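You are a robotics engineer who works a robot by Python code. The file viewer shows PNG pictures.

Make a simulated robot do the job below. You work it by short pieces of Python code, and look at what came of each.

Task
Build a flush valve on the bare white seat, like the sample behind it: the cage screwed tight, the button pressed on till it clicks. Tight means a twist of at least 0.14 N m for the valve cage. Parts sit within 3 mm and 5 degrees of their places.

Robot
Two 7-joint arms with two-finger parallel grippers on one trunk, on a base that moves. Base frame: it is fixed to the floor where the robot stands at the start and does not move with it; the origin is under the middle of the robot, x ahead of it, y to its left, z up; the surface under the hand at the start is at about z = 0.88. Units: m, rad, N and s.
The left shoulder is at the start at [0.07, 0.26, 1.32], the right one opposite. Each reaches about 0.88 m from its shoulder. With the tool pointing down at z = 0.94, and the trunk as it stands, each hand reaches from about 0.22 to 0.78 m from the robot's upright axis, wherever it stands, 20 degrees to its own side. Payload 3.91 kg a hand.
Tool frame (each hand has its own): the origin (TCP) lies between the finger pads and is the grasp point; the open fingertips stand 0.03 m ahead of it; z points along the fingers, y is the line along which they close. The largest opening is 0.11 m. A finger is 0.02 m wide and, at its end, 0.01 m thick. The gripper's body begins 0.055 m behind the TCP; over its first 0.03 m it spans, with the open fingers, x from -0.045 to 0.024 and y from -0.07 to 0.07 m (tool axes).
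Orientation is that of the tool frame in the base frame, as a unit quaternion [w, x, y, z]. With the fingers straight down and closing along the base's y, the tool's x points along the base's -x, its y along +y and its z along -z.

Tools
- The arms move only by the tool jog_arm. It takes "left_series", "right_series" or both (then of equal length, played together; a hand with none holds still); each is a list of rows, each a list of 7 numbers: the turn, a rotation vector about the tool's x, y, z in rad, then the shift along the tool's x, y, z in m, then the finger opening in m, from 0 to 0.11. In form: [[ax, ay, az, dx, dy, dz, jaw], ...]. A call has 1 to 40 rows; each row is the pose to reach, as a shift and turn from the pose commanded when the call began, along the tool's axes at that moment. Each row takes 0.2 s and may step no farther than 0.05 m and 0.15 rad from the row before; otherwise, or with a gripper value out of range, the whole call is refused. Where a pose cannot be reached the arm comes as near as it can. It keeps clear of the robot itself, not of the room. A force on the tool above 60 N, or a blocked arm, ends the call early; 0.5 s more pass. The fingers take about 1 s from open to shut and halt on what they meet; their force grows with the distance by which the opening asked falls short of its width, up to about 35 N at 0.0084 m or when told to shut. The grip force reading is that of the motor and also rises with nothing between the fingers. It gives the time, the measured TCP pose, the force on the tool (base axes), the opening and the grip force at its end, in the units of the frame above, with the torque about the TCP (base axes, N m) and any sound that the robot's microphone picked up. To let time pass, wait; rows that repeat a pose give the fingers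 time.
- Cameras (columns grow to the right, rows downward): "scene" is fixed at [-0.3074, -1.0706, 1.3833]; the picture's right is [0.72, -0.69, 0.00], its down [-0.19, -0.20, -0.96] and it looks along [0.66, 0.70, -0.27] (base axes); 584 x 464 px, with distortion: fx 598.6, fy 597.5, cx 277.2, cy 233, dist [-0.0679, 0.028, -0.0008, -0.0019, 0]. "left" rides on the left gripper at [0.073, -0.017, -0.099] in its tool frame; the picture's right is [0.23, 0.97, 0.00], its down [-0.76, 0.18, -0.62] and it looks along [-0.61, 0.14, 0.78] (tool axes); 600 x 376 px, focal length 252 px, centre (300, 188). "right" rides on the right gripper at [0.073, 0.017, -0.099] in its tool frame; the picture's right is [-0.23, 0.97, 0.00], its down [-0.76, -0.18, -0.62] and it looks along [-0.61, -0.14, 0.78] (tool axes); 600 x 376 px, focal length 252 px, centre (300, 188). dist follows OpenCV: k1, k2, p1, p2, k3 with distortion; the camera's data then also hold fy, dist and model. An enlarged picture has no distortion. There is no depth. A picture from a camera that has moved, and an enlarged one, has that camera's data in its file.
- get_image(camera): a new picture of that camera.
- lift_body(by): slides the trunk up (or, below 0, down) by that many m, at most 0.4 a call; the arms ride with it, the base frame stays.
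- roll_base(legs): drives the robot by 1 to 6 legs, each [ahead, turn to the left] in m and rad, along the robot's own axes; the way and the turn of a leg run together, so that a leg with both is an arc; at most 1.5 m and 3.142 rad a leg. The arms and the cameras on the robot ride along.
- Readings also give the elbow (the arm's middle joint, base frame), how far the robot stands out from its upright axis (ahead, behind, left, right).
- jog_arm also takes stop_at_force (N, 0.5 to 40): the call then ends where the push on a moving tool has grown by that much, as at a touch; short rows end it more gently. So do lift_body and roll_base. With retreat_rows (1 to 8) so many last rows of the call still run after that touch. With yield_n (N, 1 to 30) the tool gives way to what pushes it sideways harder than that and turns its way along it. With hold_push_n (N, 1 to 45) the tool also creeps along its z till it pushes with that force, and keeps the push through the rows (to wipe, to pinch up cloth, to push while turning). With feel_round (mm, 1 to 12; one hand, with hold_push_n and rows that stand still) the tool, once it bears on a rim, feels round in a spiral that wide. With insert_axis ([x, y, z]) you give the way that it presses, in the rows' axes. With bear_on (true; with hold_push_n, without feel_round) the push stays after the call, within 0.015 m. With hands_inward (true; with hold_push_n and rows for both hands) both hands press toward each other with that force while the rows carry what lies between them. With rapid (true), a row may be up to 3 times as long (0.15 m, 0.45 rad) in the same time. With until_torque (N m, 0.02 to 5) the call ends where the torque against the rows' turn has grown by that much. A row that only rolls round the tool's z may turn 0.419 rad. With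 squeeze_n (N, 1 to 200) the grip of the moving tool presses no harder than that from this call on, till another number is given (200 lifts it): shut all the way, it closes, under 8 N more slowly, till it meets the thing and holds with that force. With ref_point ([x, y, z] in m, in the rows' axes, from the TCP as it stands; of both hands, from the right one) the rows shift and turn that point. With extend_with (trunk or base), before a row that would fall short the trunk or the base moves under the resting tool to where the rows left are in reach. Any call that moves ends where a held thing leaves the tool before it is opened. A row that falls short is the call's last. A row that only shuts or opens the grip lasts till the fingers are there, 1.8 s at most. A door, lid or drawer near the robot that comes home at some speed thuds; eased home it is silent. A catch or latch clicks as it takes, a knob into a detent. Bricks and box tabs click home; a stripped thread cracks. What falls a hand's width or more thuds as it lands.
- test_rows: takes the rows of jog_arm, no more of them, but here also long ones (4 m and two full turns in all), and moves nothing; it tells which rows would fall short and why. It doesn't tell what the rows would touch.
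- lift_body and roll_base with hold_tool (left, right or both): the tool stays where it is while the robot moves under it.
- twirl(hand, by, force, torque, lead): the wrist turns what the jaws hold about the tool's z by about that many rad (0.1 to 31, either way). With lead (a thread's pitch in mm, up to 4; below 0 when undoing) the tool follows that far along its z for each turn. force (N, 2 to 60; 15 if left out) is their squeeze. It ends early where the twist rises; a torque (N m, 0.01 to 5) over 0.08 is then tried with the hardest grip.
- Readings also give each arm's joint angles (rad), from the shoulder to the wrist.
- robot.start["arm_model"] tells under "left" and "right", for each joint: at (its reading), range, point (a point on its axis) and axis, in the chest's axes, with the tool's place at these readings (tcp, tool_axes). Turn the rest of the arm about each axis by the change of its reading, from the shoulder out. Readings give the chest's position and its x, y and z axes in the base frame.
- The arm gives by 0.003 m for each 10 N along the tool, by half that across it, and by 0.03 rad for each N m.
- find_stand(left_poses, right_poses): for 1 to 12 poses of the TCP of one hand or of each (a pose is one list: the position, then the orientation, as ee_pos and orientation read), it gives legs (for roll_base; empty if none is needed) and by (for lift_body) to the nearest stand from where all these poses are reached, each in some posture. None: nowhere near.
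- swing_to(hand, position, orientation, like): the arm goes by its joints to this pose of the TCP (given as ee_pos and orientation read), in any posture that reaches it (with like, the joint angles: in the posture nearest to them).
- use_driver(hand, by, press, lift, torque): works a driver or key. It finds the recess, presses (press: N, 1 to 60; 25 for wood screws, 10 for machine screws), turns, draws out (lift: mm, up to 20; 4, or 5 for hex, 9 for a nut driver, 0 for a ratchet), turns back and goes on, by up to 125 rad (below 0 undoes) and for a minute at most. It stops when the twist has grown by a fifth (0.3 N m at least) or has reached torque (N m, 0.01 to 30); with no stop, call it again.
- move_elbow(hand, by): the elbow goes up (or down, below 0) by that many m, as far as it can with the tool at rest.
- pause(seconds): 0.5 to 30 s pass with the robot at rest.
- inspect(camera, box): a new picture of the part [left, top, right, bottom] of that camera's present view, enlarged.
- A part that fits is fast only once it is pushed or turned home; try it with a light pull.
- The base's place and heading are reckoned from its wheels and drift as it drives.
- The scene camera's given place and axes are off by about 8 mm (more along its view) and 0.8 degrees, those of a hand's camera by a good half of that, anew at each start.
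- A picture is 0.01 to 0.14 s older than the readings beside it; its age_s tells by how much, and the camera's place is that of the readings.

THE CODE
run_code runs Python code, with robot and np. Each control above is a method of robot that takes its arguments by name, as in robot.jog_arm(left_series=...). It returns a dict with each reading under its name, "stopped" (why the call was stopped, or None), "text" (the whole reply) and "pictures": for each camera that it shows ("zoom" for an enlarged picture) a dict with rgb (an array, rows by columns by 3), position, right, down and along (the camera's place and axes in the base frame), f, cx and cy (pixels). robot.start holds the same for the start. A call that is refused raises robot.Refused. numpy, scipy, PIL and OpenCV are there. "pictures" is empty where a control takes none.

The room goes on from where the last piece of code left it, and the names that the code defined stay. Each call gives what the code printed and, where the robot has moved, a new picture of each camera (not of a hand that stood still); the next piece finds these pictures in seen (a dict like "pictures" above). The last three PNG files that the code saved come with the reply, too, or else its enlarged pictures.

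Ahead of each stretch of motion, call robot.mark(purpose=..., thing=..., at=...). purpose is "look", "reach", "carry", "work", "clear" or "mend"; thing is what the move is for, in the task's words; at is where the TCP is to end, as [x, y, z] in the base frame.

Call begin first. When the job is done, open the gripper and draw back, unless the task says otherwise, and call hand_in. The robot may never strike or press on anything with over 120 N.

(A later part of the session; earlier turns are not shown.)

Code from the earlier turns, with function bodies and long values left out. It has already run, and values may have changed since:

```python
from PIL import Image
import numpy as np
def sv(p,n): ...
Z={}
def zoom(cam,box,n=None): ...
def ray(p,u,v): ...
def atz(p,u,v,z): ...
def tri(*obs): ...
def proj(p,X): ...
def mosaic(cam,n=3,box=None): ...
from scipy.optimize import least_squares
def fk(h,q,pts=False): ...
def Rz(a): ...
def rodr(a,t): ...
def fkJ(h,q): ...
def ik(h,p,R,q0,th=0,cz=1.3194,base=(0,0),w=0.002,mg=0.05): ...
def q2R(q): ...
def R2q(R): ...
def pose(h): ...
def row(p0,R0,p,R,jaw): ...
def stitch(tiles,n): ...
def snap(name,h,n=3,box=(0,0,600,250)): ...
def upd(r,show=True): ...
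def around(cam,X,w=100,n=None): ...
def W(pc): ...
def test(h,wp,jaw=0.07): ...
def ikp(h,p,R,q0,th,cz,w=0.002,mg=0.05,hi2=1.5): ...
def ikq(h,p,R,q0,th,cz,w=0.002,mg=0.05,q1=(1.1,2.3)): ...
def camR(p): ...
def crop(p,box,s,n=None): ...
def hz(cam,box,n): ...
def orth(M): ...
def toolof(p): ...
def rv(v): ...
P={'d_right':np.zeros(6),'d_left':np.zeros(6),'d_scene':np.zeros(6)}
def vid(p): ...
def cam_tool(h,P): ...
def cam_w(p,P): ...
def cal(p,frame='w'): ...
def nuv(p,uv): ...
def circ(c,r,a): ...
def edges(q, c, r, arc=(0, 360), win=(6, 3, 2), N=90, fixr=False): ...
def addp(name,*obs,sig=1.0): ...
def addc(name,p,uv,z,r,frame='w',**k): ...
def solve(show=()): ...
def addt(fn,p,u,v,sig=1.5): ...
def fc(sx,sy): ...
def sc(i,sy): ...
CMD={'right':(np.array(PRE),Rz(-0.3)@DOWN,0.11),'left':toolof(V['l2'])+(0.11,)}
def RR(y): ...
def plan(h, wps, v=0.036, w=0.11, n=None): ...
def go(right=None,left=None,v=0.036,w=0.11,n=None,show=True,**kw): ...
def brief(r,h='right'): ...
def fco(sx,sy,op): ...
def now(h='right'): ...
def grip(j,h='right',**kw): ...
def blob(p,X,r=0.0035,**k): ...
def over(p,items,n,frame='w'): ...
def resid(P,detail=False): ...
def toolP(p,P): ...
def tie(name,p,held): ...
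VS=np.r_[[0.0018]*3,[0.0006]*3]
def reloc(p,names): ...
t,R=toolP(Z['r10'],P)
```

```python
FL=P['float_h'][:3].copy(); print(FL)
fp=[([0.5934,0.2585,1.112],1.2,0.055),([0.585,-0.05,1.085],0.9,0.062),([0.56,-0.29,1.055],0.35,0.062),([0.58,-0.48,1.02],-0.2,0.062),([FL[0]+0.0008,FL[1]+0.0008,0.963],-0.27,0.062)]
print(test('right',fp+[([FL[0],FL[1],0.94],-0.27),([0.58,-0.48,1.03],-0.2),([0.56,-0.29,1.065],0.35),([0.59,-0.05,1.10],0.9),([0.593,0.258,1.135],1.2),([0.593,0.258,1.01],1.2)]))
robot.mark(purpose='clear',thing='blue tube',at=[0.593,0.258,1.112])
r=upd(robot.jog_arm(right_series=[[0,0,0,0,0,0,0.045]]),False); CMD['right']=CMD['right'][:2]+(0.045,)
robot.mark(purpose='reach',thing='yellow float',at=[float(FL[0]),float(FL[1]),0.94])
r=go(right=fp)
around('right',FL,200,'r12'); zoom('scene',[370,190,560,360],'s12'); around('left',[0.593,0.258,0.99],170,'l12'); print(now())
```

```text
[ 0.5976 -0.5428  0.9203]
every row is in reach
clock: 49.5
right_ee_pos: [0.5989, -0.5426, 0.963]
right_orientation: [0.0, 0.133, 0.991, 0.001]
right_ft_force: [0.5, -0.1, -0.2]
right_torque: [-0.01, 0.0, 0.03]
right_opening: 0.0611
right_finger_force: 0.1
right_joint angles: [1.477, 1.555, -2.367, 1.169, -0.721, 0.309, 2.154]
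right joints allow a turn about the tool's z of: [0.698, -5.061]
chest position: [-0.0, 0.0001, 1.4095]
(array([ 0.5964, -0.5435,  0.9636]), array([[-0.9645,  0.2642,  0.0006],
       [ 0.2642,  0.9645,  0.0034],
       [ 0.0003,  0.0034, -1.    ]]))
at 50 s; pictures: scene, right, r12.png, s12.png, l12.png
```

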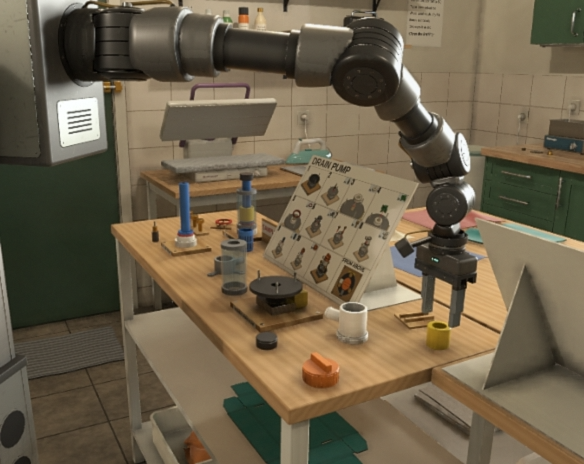

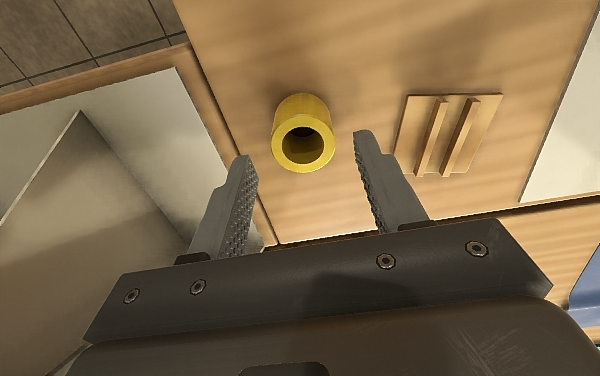

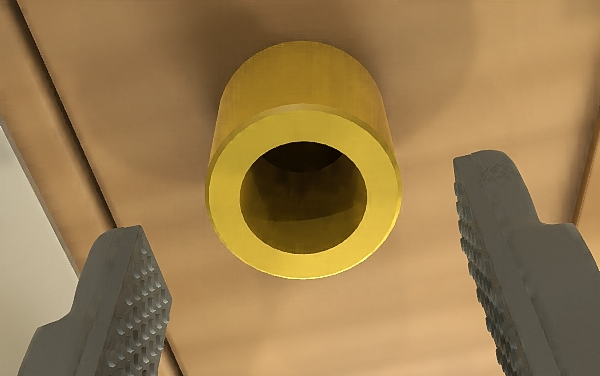

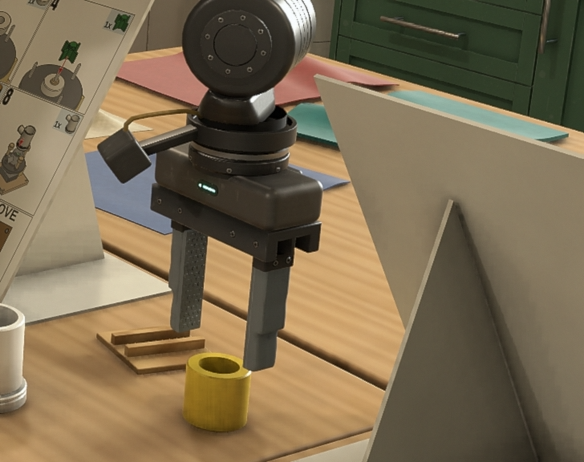

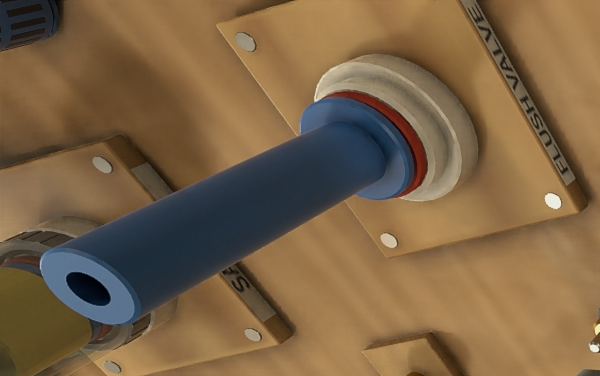

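```python
P[vid(Z['r12'])]=np.zeros(6); addc('float_h',Z['r12'],(303,199),0.9203,0.0138)
solve(['float_h'])
t,R=toolP(Z['r12'],P); d=P['float_h'][:3]-t; print('rel',d,R.T@d)
assert np.linalg.norm(d[:2])<0.004
tgt=CMD['right'][0]+d+[0,0,0.0195]
go(right=[(tgt,-0.27,0.056)],v=0.014,show=False)
grip(0.0,squeeze_n=15)
hz('right',[205,90,405,215.3],'r13'); zoom('scene',[400,290,480,355],'s13')
q=cal(Z['r13'],'t'); print(edges(q,[0,0,0.0195],0.0138,win=(10,5,2))[:2])
```

```text
float_h [ 0.5963 -0.5431  0.9203] 0.01376 90/90 rms 0.23
cost 38.4 bad {'priorleft': 3.2, '71_seat_left': 2.7}
float_h [ 0.5973 -0.5429  0.9202  0.0138] +- [0.0006 0.0005 0.0013 0.    ]
rel [ 0.      0.0004 -0.0436] [0.0001 0.0002 0.0436]
clock: 52.1
right_ee_pos: [0.5986, -0.5412, 0.9392]
right_orientation: [-0.002, 0.133, 0.991, 0.001]
right_ft_force: [0.7, -0.7, 0.2]
right_mean force: [0.09, 0.06, 0.38]
right_torque: [0.05, 0.02, 0.01]
right_opening: 0.0418
right_finger_force: 12.9
right_joint angles: [1.36, 1.487, -2.412, 1.133, -0.559, 0.365, 2.253]
right joints allow a turn about the tool's z of: [0.698, -5.236]
chest position: [0.0001, 0.0001, 1.4095]
(array([-0.0001,  0.0001,  0.0195]), np.float64(0.013811659307389623))
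at 52 s; pictures: scene, right, r13.png, s13.png
```

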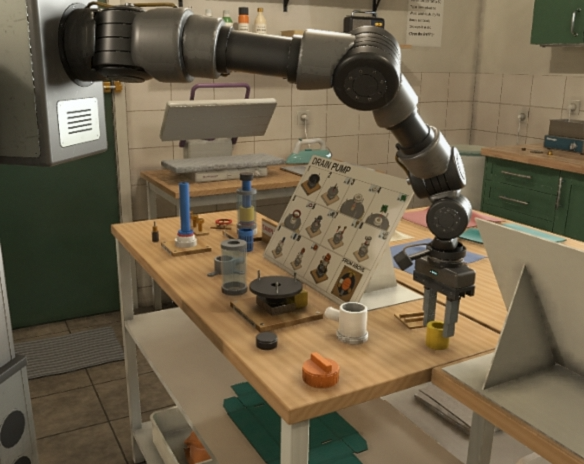

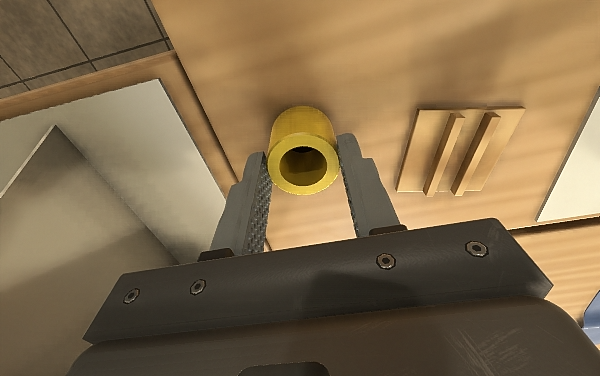

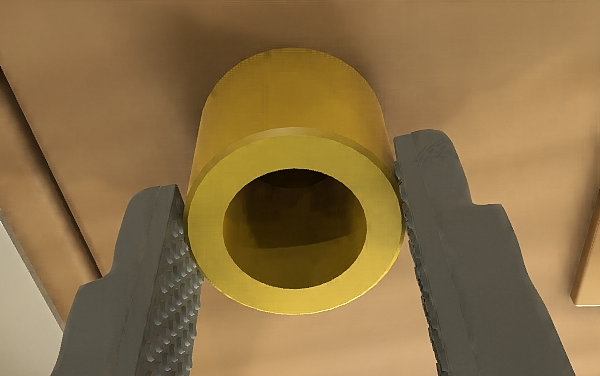

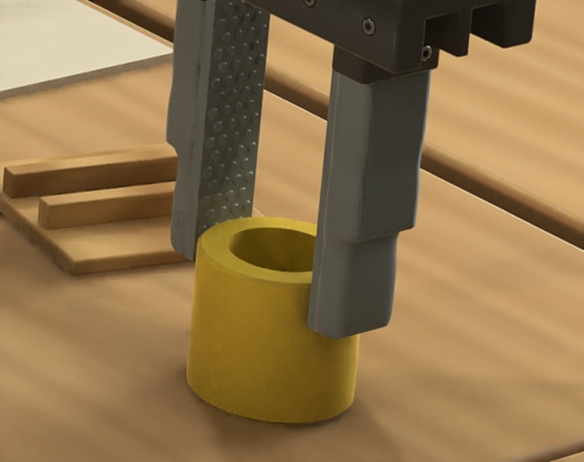

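```python
zoom('scene',[150,165,220,220],'s13b')
for z in (1.063,1.065,1.067): print(z,edges(cal(Z['l12']),atz(cal(Z['l12']),88,288,z),0.0058,win=(6,3,2))[:2],proj(cal(Z['s13b']),np.r_[P['pin'][:2],z]))
robot.mark(purpose='carry',thing='yellow float',at=[0.593,0.258,1.014])
c=CMD['right'][0]
r=go(right=[(c+[-0.001,0.002,0.03],-0.27,0),([0.58,-0.47,1.035],-0.15,0),([0.56,-0.29,1.07],0.35,0),([0.59,-0.05,1.11],0.9,0),([0.593,0.225,1.15],1.18,0),([0.593,0.2584,1.134],1.2,0)])
hz('right',[210,30,410,155.3],'r14'); hz('right',[205,90,405,215.3],'r14b'); around('left',[0.593,0.258,1.02],180,'l14'); zoom('scene',[150,150,220,205],'s14'); print(now())
Image.fromarray(np.vstack([np.hstack([Z['r14']['rgb'],Z['l14']['rgb']]),np.pad(np.hstack([Z['s13b']['rgb'],Z['s14']['rgb']]),((0,0),(0,32),(0,0)))])).save('m.png')
```

```text
1.063 (array([0.5947, 0.2579, 1.063 ]), np.float64(0.005648562506217342)) [281.3064 159.3388]
1.065 (array([0.5922, 0.2582, 1.065 ]), np.float64(0.0056064295325645944)) [281.0994 153.2522]
1.067 (array([0.5897, 0.2584, 1.067 ]), np.float64(0.00556120620067776)) [280.8924 147.1614]
clock: 58.0
right_ee_pos: [0.5939, 0.257, 1.1344]
right_orientation: [0.003, -0.565, 0.825, 0.002]
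right_ft_force: [0.5, -0.7, -0.5]
right_torque: [-0.04, -0.03, 0.0]
right_opening: 0.0418
right_finger_force: 13.5
right_joint angles: [1.73, 0.007, -2.065, 0.983, -1.23, 0.4, 1.937]
right joints allow a turn about the tool's z of: [1.222, -5.236]
chest position: [0.0017, 0.0001, 1.4077]
(array([0.5917, 0.2586, 1.1348]), array([[-0.3604, -0.9328,  0.0015],
       [-0.9328,  0.3604,  0.0062],
       [-0.0064,  0.0008, -1.    ]]))
at 58 s; pictures: scene, right, l14.png, s14.png, m.png
```

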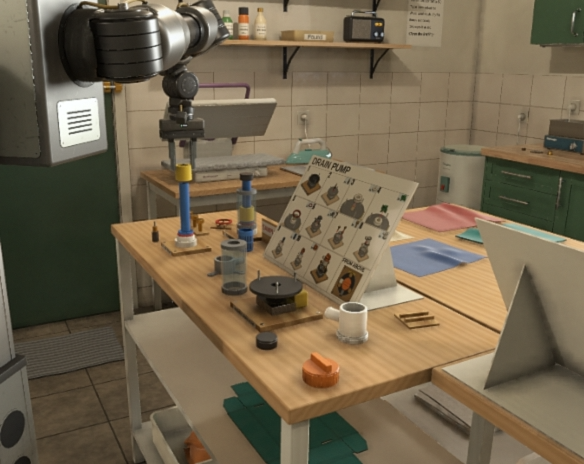

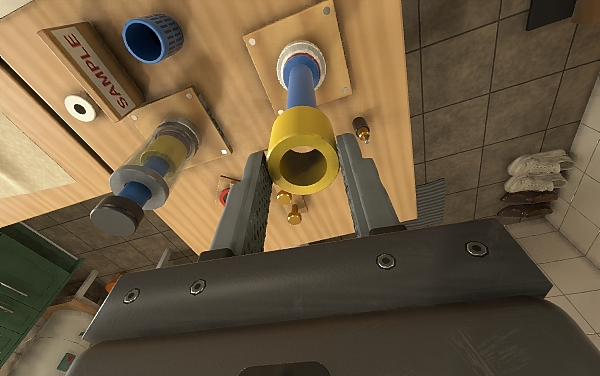

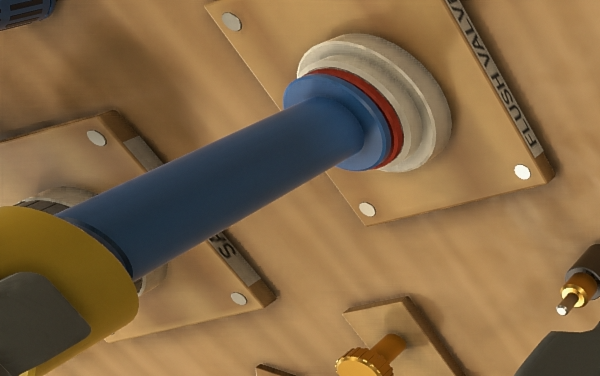

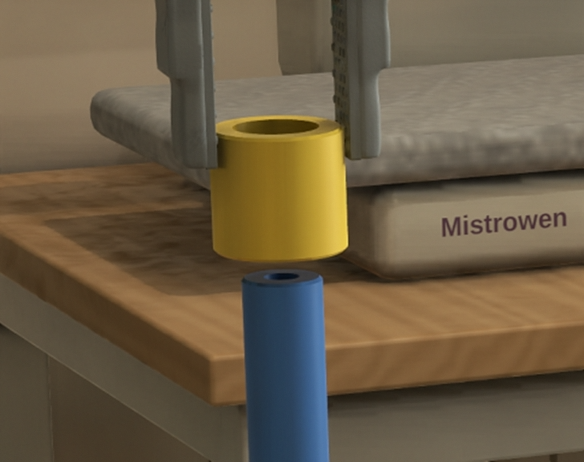

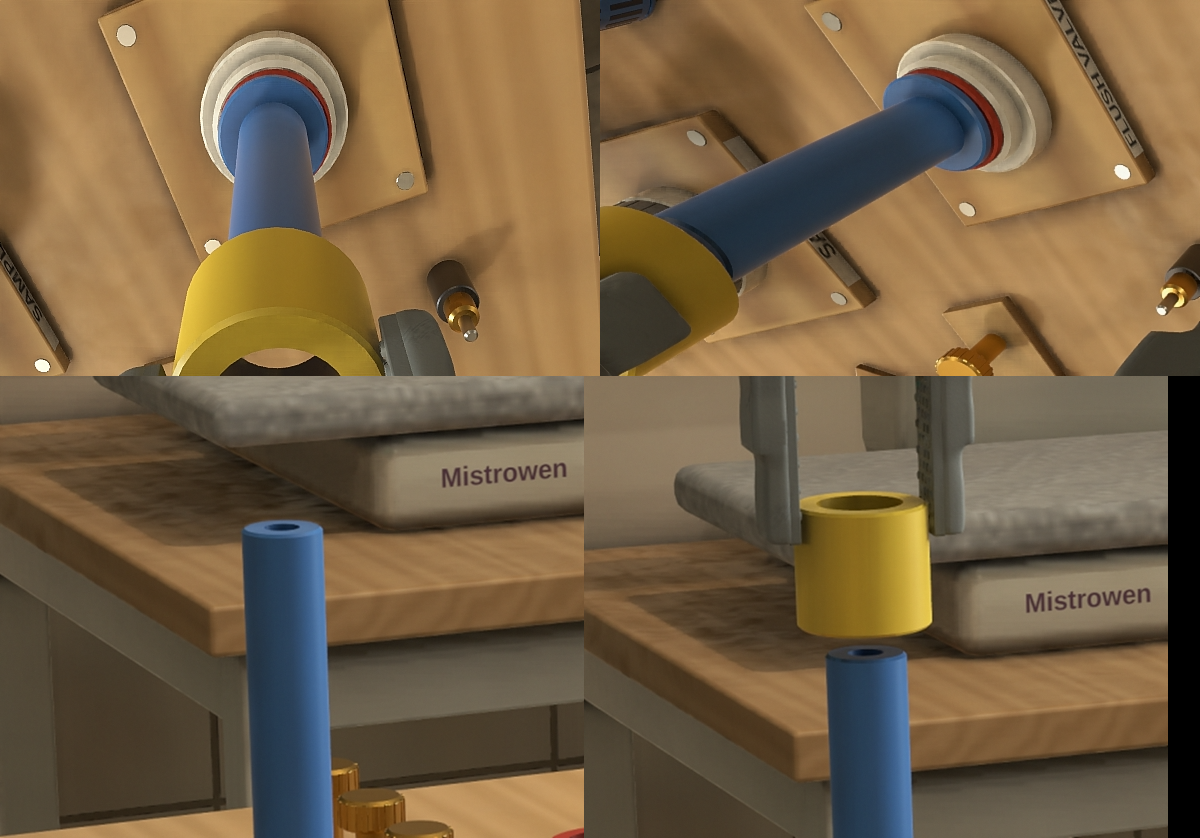

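```python
c,rr,E,txt=edges(cal(Z['l12']),atz(cal(Z['l12']),88,288,1.065),0.0058,win=(6,3,2))
TT,e=tri((cal(Z['l12']),*proj(cal(Z['l12']),c)),(cal(Z['s14']),282.5,277)); print('tube top',TT,e)
reloc(Z['r14'],['s2','s3'])
t,R=toolP(Z['r14'],P); print(t,R[:,2])
ft=edges(cal(Z['r14b'],'t'),[0,0,0.0195],0.0138,win=(6,3,2))[:2]; fb=edges(cal(Z['r14b'],'t'),[0,0,0.0585],0.0215,arc=(115,245),win=(8,4,2),fixr=True)[:2]; print(ft,fb)
print('float top',t+R@ft[0],'bottom',t+R@fb[0])
print('scene pred',proj(cal(Z['s14']),t+R@ft[0]),proj(cal(Z['s14']),t+R@fb[0]))
for z in (1.075,1.076): print(edges(cal(Z['l14']),np.r_[TT[:2],z],0.0215,arc=(115,245),win=(8,4,2),fixr=True)[::3])
```

```text
tube top [0.5925 0.2581 1.0652] [0.0003, 0.0003]
  s2 [405.7 181.4] 80/90 rms 0.56
  s3 [126.5  35.8] 90/90 rms 0.20
  reloc [-0.001  -0.0018 -0.0013  0.0008 -0.0004 -0.0007] 3.5
[0.5926 0.2581 1.134 ] [ 0.0034  0.0052 -1.    ]
(array([0.    , 0.0001, 0.0195]), np.float64(0.013803241124415113)) (array([-0.0001, -0.0001,  0.0585]), 0.0215)
float top [0.5925 0.2582 1.1145] bottom [0.5929 0.2586 1.0755]
scene pred [276.614  126.4136] [281.0731 246.0788]
(array([0.5922, 0.2588, 1.075 ]), '31/32 rms 0.29')
(array([0.5909, 0.2589, 1.076 ]), '31/32 rms 0.36')
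at 58 s; pictures: none, as the robot has not moved
```

```python
r=go(right=[([0.5931,0.2580,1.128],1.2,0),([0.5931,0.2581,1.0135],1.2,0)],v=0.01,stop_at_force=4)
hz('right',[160,60,460,248],'r15'); zoom('scene',[135,165,235,250],'s15'); print(now())
```

```text
clock: 63.7
right_ee_pos: [0.5946, 0.2579, 1.0131]
right_orientation: [0.001, -0.564, 0.826, 0.002]
right_ft_force: [-0.3, -0.3, -0.7]
right_torque: [0.01, -0.02, -0.02]
right_opening: 0.0418
right_finger_force: 12.9
right_joint angles: [1.508, -0.063, -2.173, 0.787, -1.075, 0.36, 1.894]
right joints allow a turn about the tool's z of: [1.745, -5.236]
chest position: [0.0017, 0.0003, 1.4082]
(array([0.5926, 0.2567, 1.0133]), array([[-0.363 , -0.9318, -0.0007],
       [-0.9318,  0.363 ,  0.0051],
       [-0.0045,  0.0025, -1.    ]]))
at 64 s; pictures: scene, right, r15.png, s15.png
```

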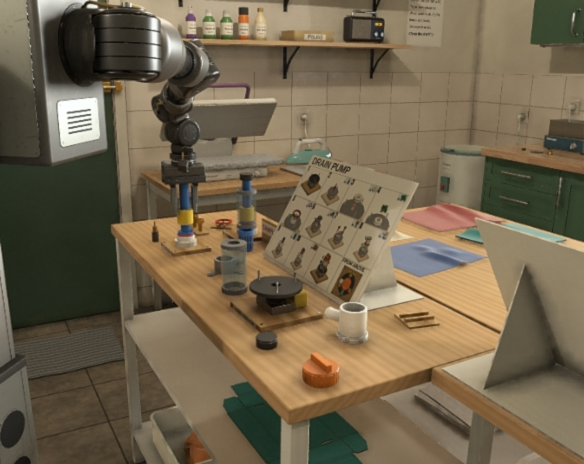

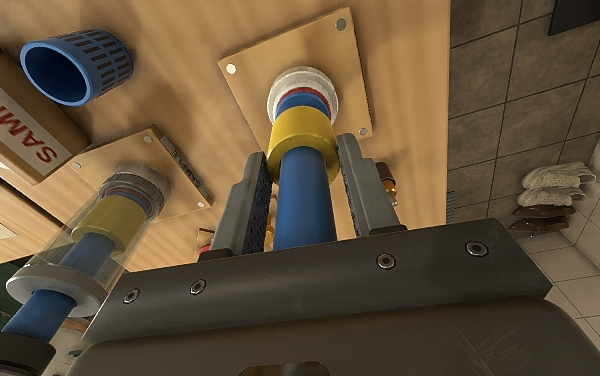

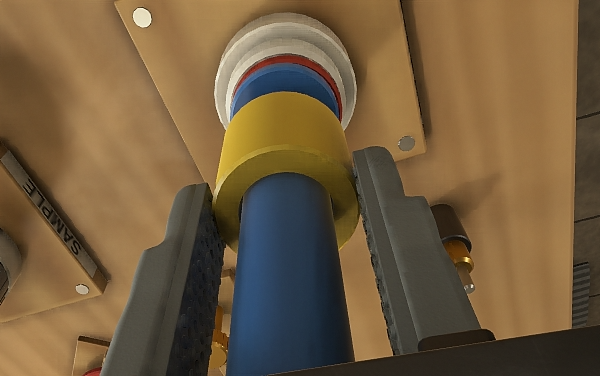

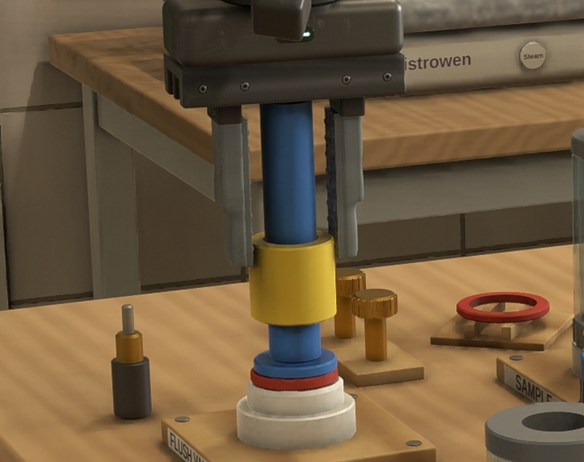

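```python
robot.mark(purpose='clear',thing='yellow float',at=[0.593,0.258,1.112])
r=grip(0.056)
robot.mark(purpose='reach',thing='valve cage',at=[0.495,-0.074,0.995])
r=go(right=[([0.5931,0.2581,1.112],1.2,0.07),([0.56,0.12,1.105],1.2,0.08),([0.4955,-0.074,1.045],1.2,0.08)])
around('right',[0.495,-0.074,0.975],240,'r16'); zoom('scene',[135,165,285,290],'s16'); around('left',[0.593,0.258,0.99],170,'l16'); print(now())
```

```text
clock: 64.2
right_ee_pos: [0.5947, 0.258, 1.0128]
right_orientation: [0.001, -0.564, 0.826, 0.002]
right_ft_force: [0.4, 0.1, -0.4]
right_mean force: [0.07, -0.1, -0.1]
right_torque: [0.01, 0.0, -0.03]
right_opening: 0.0559
right_finger_force: 0.1
right_joint angles: [1.508, -0.063, -2.175, 0.785, -1.073, 0.361, 1.894]
right joints allow a turn about the tool's z of: [1.745, -5.236]
chest position: [0.0016, 0.0004, 1.4082]
clock: 67.7
right_ee_pos: [0.4953, -0.0738, 1.0435]
right_orientation: [0.0, -0.565, 0.825, 0.0]
right_ft_force: [-0.4, 0.7, 0.5]
right_torque: [0.01, 0.0, -0.03]
right_opening: 0.0798
right_finger_force: 0.1
right_joint angles: [1.639, 0.867, -2.119, 2.225, -1.141, -0.258, 2.22]
right joints allow a turn about the tool's z of: [0.698, -5.236]
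chest position: [0.0009, -0.0, 1.4088]
(array([ 0.4932, -0.0745,  1.0445]), array([[-0.3616, -0.9323,  0.0009],
       [-0.9323,  0.3616, -0.0004],
       [ 0.0001, -0.001 , -1.    ]]))
at 68 s; pictures: scene, right, r16.png, s16.png, l16.png
```

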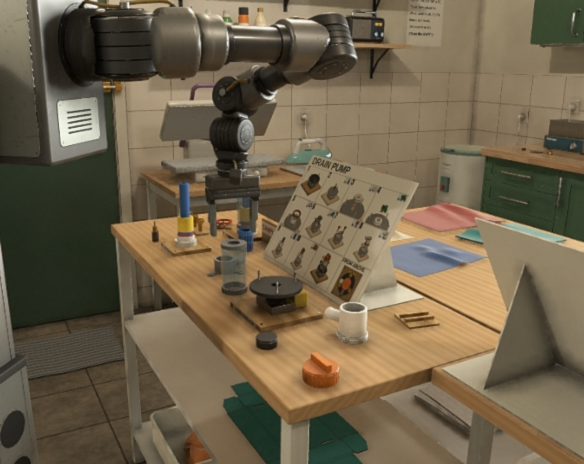

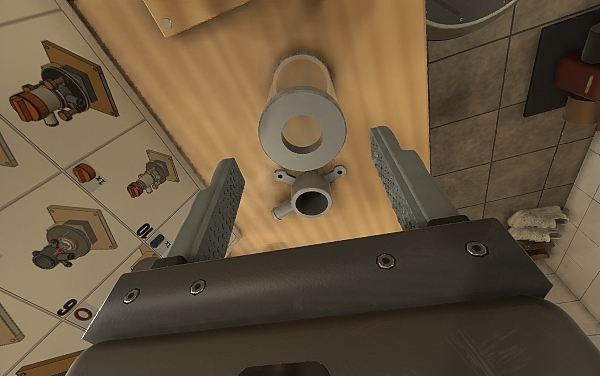

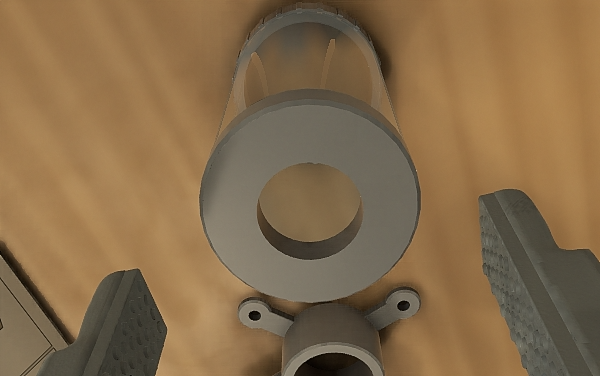

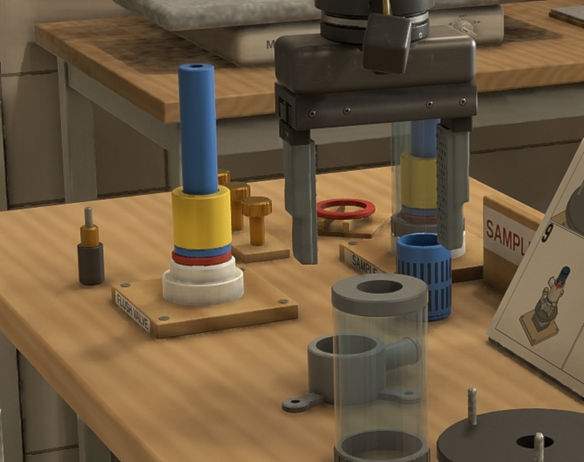

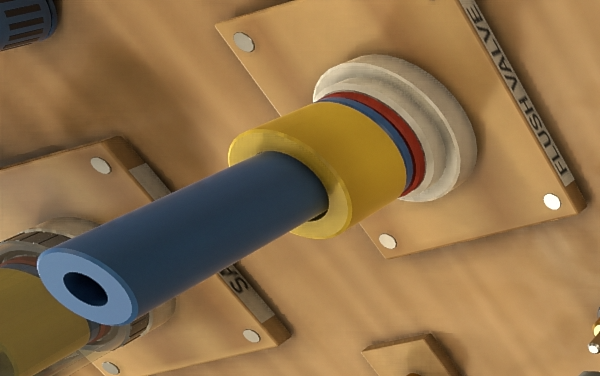

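```python
P[vid(Z['r16'])]=np.zeros(6); addc('cage_h',Z['r16'],(310,212),0.993,0.0138,win=(8,4,2)); addp('cage_h',(Z['s_cage'],275,76))
solve(['cage_h','pin','seat','s1'])
t,R=toolP(Z['r16'],P); d=P['cage_h'][:3]-t; print('rel',d,R.T@d)
q=cal(Z['r16']); print('outer',edges(q,P['cage_h'][:3]-[0,0,0.001],0.029,arc=(-100,100),win=(6,3,2))[:2],'foot',edges(q,np.r_[P['cage_h'][:2],0.881],0.0295,arc=(115,245),win=(6,3,2),fixr=True)[:2])
# sample heights
SB,e=tri((cal(Z['s_sample']),299,38),(cal(Z['r5_sample']),120,336)); print('sample button top',SB,e)
def hgt(p,xy,v):
    zs=np.linspace(0.87,1.12,501); uv=proj(cal(p),np.c_[np.tile(xy,(501,1)),zs]); return round(float(zs[np.abs(uv[:,1]-v).argmin()]),4)
print('cage top',hgt(Z['s_sample'],SB[:2],126),'float top',hgt(Z['s_sample'],SB[:2],219))
sd=np.array([0.593,0.258])-[-0.307,-1.067]; sd/=np.linalg.norm(sd)
print('shoulder',hgt(Z['s_seat'],P['pin'][:2]-sd*0.024,294))
```

```text
cage_h [ 0.4912 -0.0777  0.993 ] 0.01419 89/90 rms 0.28
cost 39.4 bad {'priorleft': 3.2, '71_seat_left': 2.7}
cage_h [ 0.4907 -0.0785  0.9946  0.014 ] +- [0.0008 0.0009 0.0016 0.0001]
pin [0.5922 0.2582 0.9795] +- [0.0005 0.0005 0.0013]
seat [0.5922 0.2582 0.9199 0.0223] +- [0.0005 0.0005 0.0014 0.0001]
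s1 [0.5357 0.2261 0.8928] +- [0.0005 0.0006 0.0014]
rel [-0.0025 -0.0039 -0.0499] [0.0045 0.0009 0.0499]
outer (array([ 0.4907, -0.0785,  0.9936]), np.float64(0.02918843214892675)) foot (array([ 0.4917, -0.0764,  0.881 ]), 0.0295)
sample button top [0.7914 0.233  1.0705] [0.0001, 0.0001]
cage top 1.024 float top 0.9745
shoulder 0.908
at 68 s; pictures: none, as the robot has not moved
```

```python
c=CMD['right'][0]+d
go(right=[(c+[0,0,0.032],1.2,0.078),(c+[0,0,-0.001],1.2,0.072)],v=0.018,show=False)
hz('right',[165,60,445,235.5],'r17a'); print(edges(cal(Z['r17a'],'t'),[0,0,-0.001],0.014,win=(10,5,2))[:2])
grip(0.0,squeeze_n=22)
hz('right',[165,60,445,235.5],'r17'); hz('right',[240,60,360,135.2],'r17b'); zoom('scene',[170,200,290,300],'s17')
for z in (-0.002,-0.001,0): print(edges(cal(Z['r17'],'t'),[0,0,z],0.014,win=(10,5,2))[:2])
print(now())
```

```text
(array([-0.0004,  0.0003, -0.001 ]), np.float64(0.01404869205027848))
clock: 70.1
right_ee_pos: [0.4917, -0.0784, 0.9945]
right_orientation: [0.001, -0.565, 0.825, -0.001]
right_ft_force: [-0.1, -1.1, 0.1]
right_mean force: [-0.06, 0.07, 0.39]
right_torque: [-0.05, 0.01, 0.02]
right_opening: 0.0572
right_finger_force: 20.6
right_joint angles: [1.517, 0.853, -2.152, 2.133, -1.044, -0.349, 2.128]
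right joints allow a turn about the tool's z of: [0.873, -5.061]
chest position: [0.0007, -0.0005, 1.4087]
(array([ 0.0007,  0.0002, -0.002 ]), np.float64(0.013848186916732078))
(array([-0.0001,  0.0001, -0.001 ]), np.float64(0.013989659539355237))
(array([-0.0009, -0.0001,  0.    ]), np.float64(0.014129219133914817))
(array([ 0.4909, -0.0797,  0.9939]), array([[-0.3627, -0.9319,  0.0023],
       [-0.9319,  0.3627, -0.0017],
       [ 0.0007, -0.0027, -1.    ]]))
at 70 s; pictures: scene, right, r17.png, r17b.png, s17.png
```

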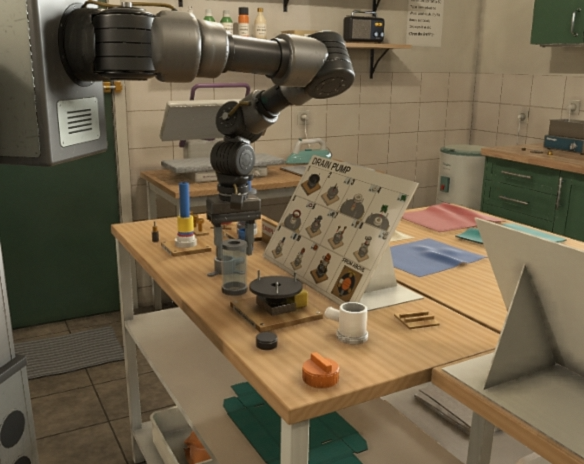

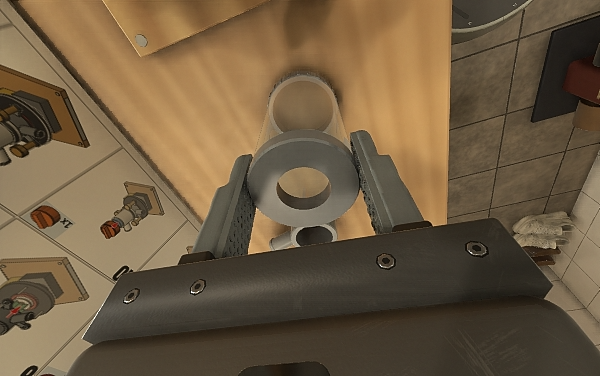

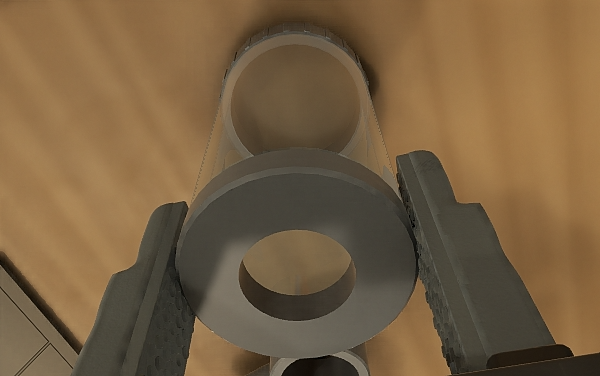

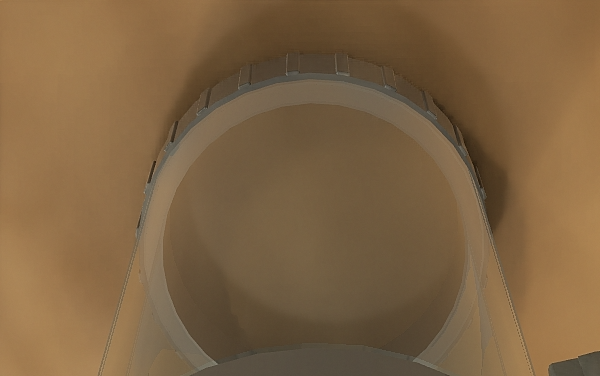

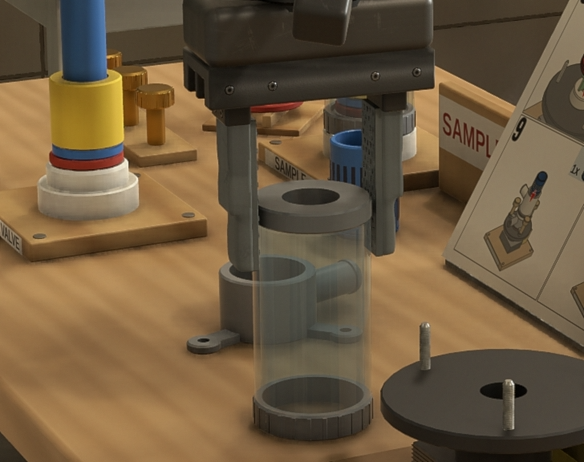

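```python
for z in (0.100,0.102): print(edges(cal(Z['r17b'],'t'),[0,0,z],0.025,win=(10,5,2))[::1][:2])
YC=1.9
cp=[(CMD['right'][0]+[0.002,0.005,0.06],1.22,0),([0.53,0.03,1.15],1.45,0),([0.578,0.18,1.203],1.8,0),([0.5930,0.2582,1.204],1.9,0),([0.5930,0.2582,1.097],YC,0)]
print(test('right',cp+[([0.593,0.2582,1.025],YC),([0.593,0.2582,1.025],0.2)]))
print(plan('right',cp,0.028)[2][:,3:6].round(3))
robot.mark(purpose='carry',thing='valve cage',at=[0.593,0.258,1.033])
r=go(right=cp,v=0.028)
hz('right',[210,20,420,151.6],'r18'); hz('right',[240,60,360,135.2],'r18b'); hz('right',[165,60,445,235.5],'r18c'); around('left',[0.593,0.258,0.98],170,'l18'); zoom('scene',[125,160,240,250],'s18'); print(now())
```

```text
(array([0.0002, 0.0007, 0.1   ]), np.float64(0.024844320357441003))
(array([-0.0006,  0.0006,  0.102 ]), np.float64(0.025092755348252387))
every row is in reach
[[ 0.493 -0.078  1.001]
 [ 0.493 -0.077  1.022]
 [ 0.495 -0.074  1.049]
 [ 0.497 -0.067  1.072]
 [ 0.503 -0.051  1.093]
 [ 0.51  -0.029  1.113]
 [ 0.519 -0.004  1.13 ]
 [ 0.527  0.021  1.145]
 [ 0.535  0.044  1.158]
 [ 0.543  0.068  1.17 ]
 [ 0.552  0.093  1.182]
 [ 0.561  0.119  1.191]
 [ 0.569  0.146  1.199]
 [ 0.576  0.173  1.203]
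 [ 0.583  0.203  1.203]
 [ 0.59   0.239  1.204]
 [ 0.593  0.258  1.204]
 [ 0.593  0.258  1.196]
 [ 0.593  0.258  1.172]
 [ 0.593  0.258  1.136]
 [ 0.593  0.258  1.107]
 [ 0.593  0.258  1.097]]
clock: 75.1
right_ee_pos: [0.5925, 0.2587, 1.096]
right_orientation: [-0.001, 0.813, -0.582, -0.001]
right_ft_force: [0.5, 0.8, -0.4]
right_torque: [0.0, -0.01, 0.0]
right_opening: 0.0573
right_finger_force: 21.0
right_joint angles: [1.695, -0.017, -2.176, 0.977, -1.11, 0.433, 1.293]
right joints allow a turn about the tool's z of: [1.92, -4.538]
chest position: [0.0007, 0.0015, 1.4078]
(array([0.5923, 0.2589, 1.0966]), array([[ 0.3236, -0.9462, -0.0001],
       [-0.9462, -0.3236,  0.0016],
       [-0.0016, -0.0004, -1.    ]]))
at 75 s; pictures: scene, right, r18c.png, l18.png, s18.png
```

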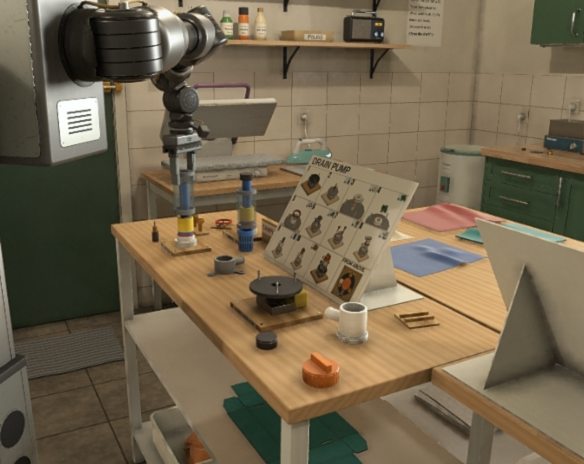

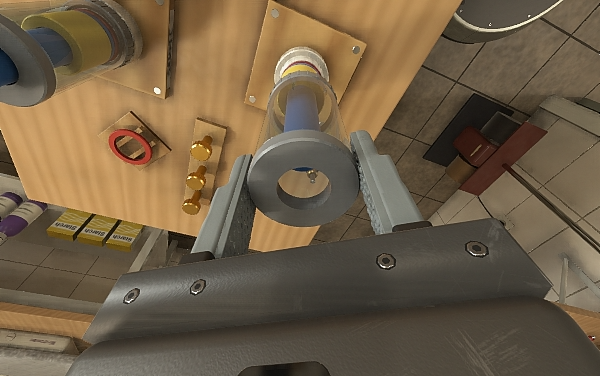

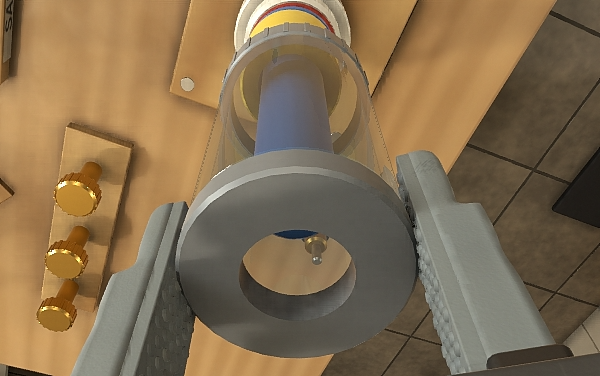

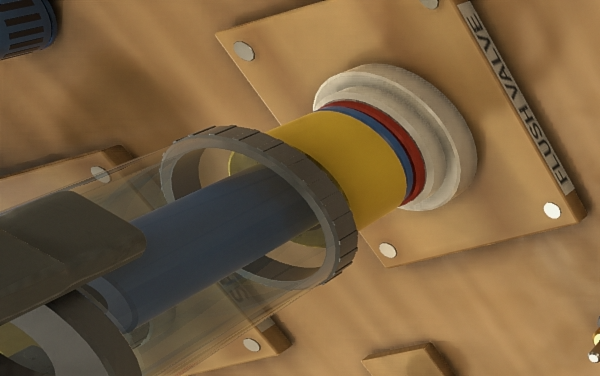

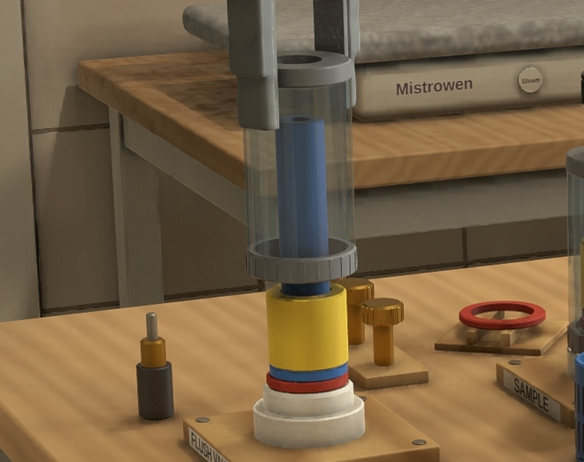

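```python
hz('right',[215,0,405,119],'r18d')
reloc(Z['r18d'],['s1','s3','s4']); reloc(Z['l18'],['s2','s3','s4'])
t,R=toolP(Z['r18d'],P); print(t,R[:,2])
ct=edges(cal(Z['r18c'],'t'),[0,0,-0.001],0.014,win=(6,3,2))[:2]; print(ct,t+R@ct[0])
for z in (0.994,0.996,0.998):
    print(z,[edges(cal(p),np.r_[P['pin'][:2],z],0.025,win=(8,4,2))[:2] for p in (Z['r18b'],Z['l18'])])
zoom('scene',[150,195,220,250],'s18b')
over(Z['s18b'],[(np.r_[P['pin'][:2],0.996],0.025),(np.r_[P['pin'][:2],0.9825],0.03),(np.r_[P['pin'][:2],0.8925],0.03)],'o'); sv(Z['r18b'],'r18b.png')
```

```text
s1 [446.3 158.3] 77/90 rms 0.28
  s3 [189.3  42.4] 90/90 rms 0.20
  s4 [118.2 314. ] 90/90 rms 0.34
  reloc [ 0.0001  0.0003 -0.0003 -0.      0.0001  0.    ] 0.4
  s2 [552.  210.8] 90/90 rms 0.18
  s3 [243.6  51.3] 90/90 rms 0.24
  s4 [387.6 250.6] 90/90 rms 0.19
  reloc [ 0.     -0.0009 -0.0009 -0.0002  0.0003  0.0005] 1.8
[0.5923 0.259  1.0966] [-0.0004  0.0017 -1.    ]
(array([-0.0001,  0.0001, -0.001 ]), np.float64(0.013982690559670547)) [0.5921 0.2591 1.0976]
0.994 [(array([0.5915, 0.2597, 0.994 ]), np.float64(0.025165368648605163)), (array([0.5933, 0.259 , 0.994 ]), np.float64(0.024925117307911072))]
0.996 [(array([0.5916, 0.2589, 0.996 ]), np.float64(0.024914378594087468)), (array([0.5913, 0.2592, 0.996 ]), np.float64(0.0247715004965265))]
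0.998 [(array([0.5917, 0.2581, 0.998 ]), np.float64(0.024668150411230043)), (array([0.5896, 0.2574, 0.998 ]), np.float64(0.026400943103383572))]
at 75 s; pictures: s18b.png, o.png, r18b.png
```

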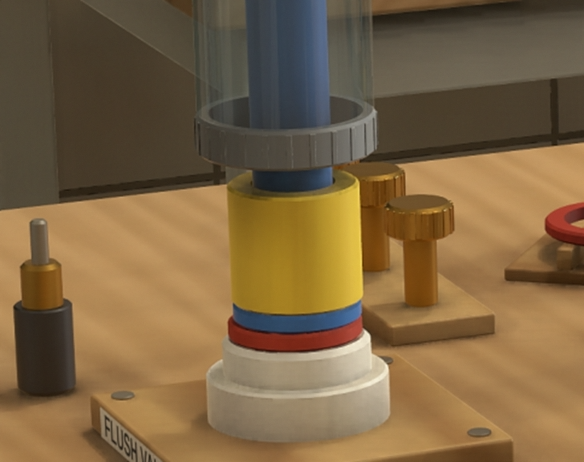

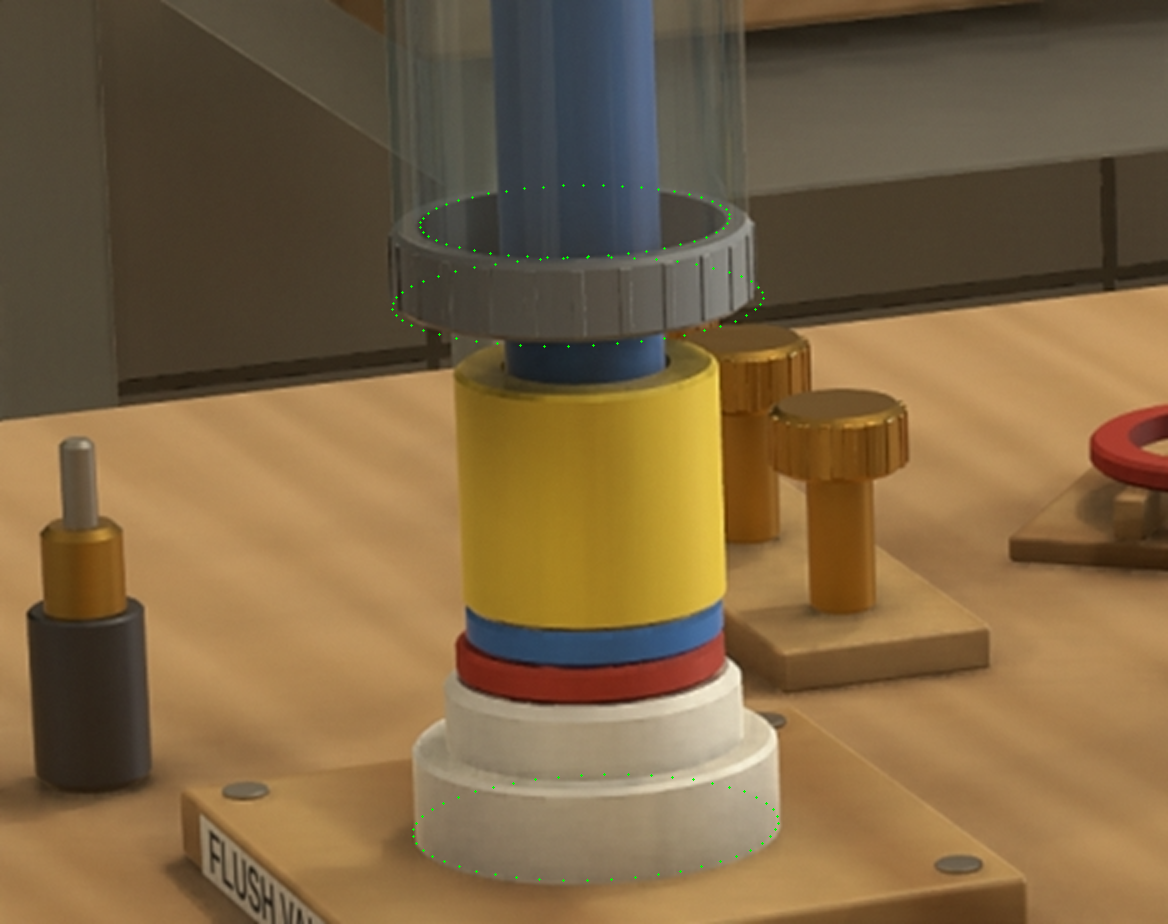

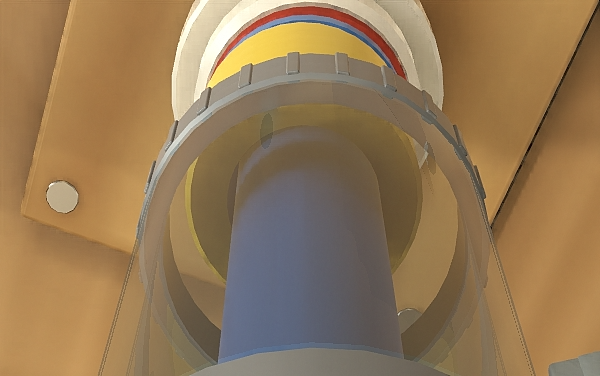

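```python
r=go(right=[([0.5935,0.2574,1.088],YC,0),([0.5935,0.2574,1.024],YC,0)],v=0.005,stop_at_force=4)
print(r['stopped']); print(now())
hz('right',[165,50,465,238],'r19'); around('left',[0.593,0.258,0.95],130,'l19'); zoom('scene',[130,165,240,252],'s19')
```

```text
clock: 79.0
right_ee_pos: [0.593, 0.2585, 1.0265]
right_orientation: [-0.001, 0.813, -0.582, 0.0]
right_ft_force: [-0.7, -0.8, -1.6]
right_torque: [0.04, -0.07, 0.04]
right_opening: 0.0573
right_finger_force: 20.8
right_joint angles: [1.557, -0.054, -2.217, 0.855, -1.044, 0.393, 1.253]
right joints allow a turn about the tool's z of: [2.269, -4.538]
chest position: [0.0006, 0.0012, 1.4078]
stopped in row 17 (right hand): the force on the tool changed by as much as was asked; the commanded pose now lies on the row's line, as far along as the tool got
stopped in row 17 (right hand): the force on the tool changed by as much as was asked; the commanded pose now lies on the row's line, as far along as the tool got
(array([0.5935, 0.2577, 1.0277]), array([[ 0.3235, -0.9462,  0.0007],
       [-0.9462, -0.3235,  0.0041],
       [-0.0036, -0.002 , -1.    ]]))
at 79 s; pictures: scene, right, r19.png, l19.png, s19.png
```

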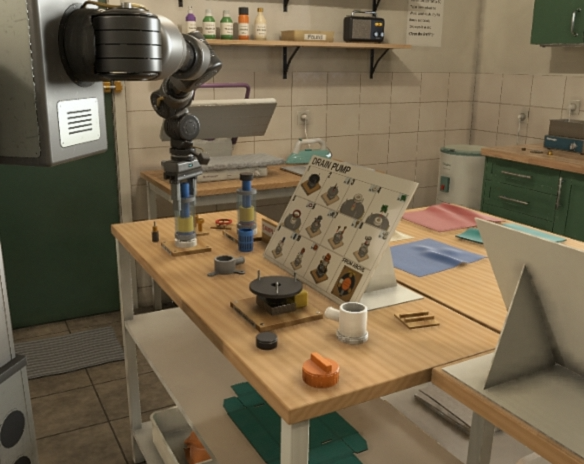

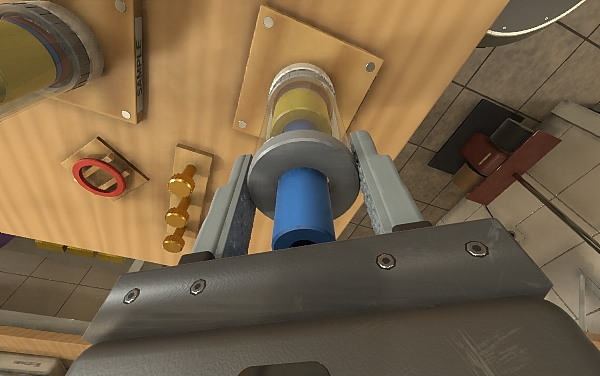

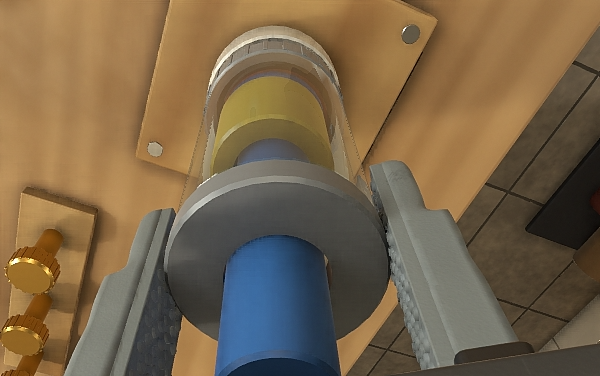

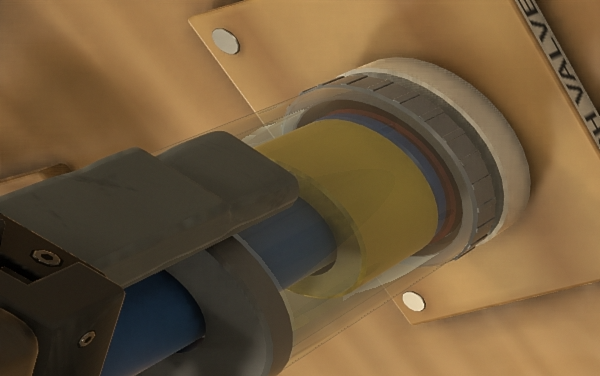

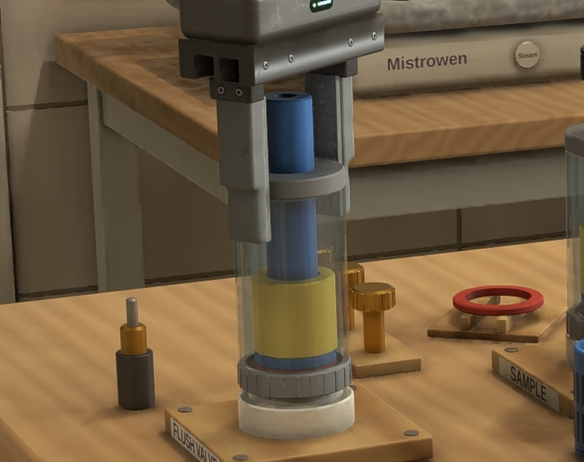

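```python
robot.mark(purpose='work',thing='valve cage',at=[0.593,0.258,1.022])
r=upd(robot.twirl(hand='right',by=15,force=10,torque=0.2,lead=3),False); brief(r); print(now())
hz('right',[165,50,465,238],'r20'); around('left',[0.593,0.258,0.95],130,'l20'); zoom('scene',[140,165,270,260],'s20')
```

```text
clock: 102.5
right_ee_pos: [0.594, 0.2588, 1.0225]
right_orientation: [0.0, 0.999, -0.039, 0.002]
right_ft_force: [0.0, 1.1, 0.8]
right_mean force: [-0.83, -0.31, -0.06]
right_torque: [0.03, 0.01, -0.02]
right_opening: 0.0729
right_finger_force: 0.1
right_joint angles: [1.501, -0.056, -2.089, 0.763, -1.148, 0.307, -0.028]
chest position: [0.0007, 0.0014, 1.4078]
fingers rolled: 6.109
strokes: 5
stopped: the twist at the wrist rose to the torque asked for
(array([0.5921, 0.2594, 1.0229]), array([[ 0.9972, -0.075 ,  0.0018],
       [-0.075 , -0.9972, -0.0011],
       [ 0.0019,  0.001 , -1.    ]]))
at 103 s; pictures: scene, right, r20.png, l20.png, s20.png
```

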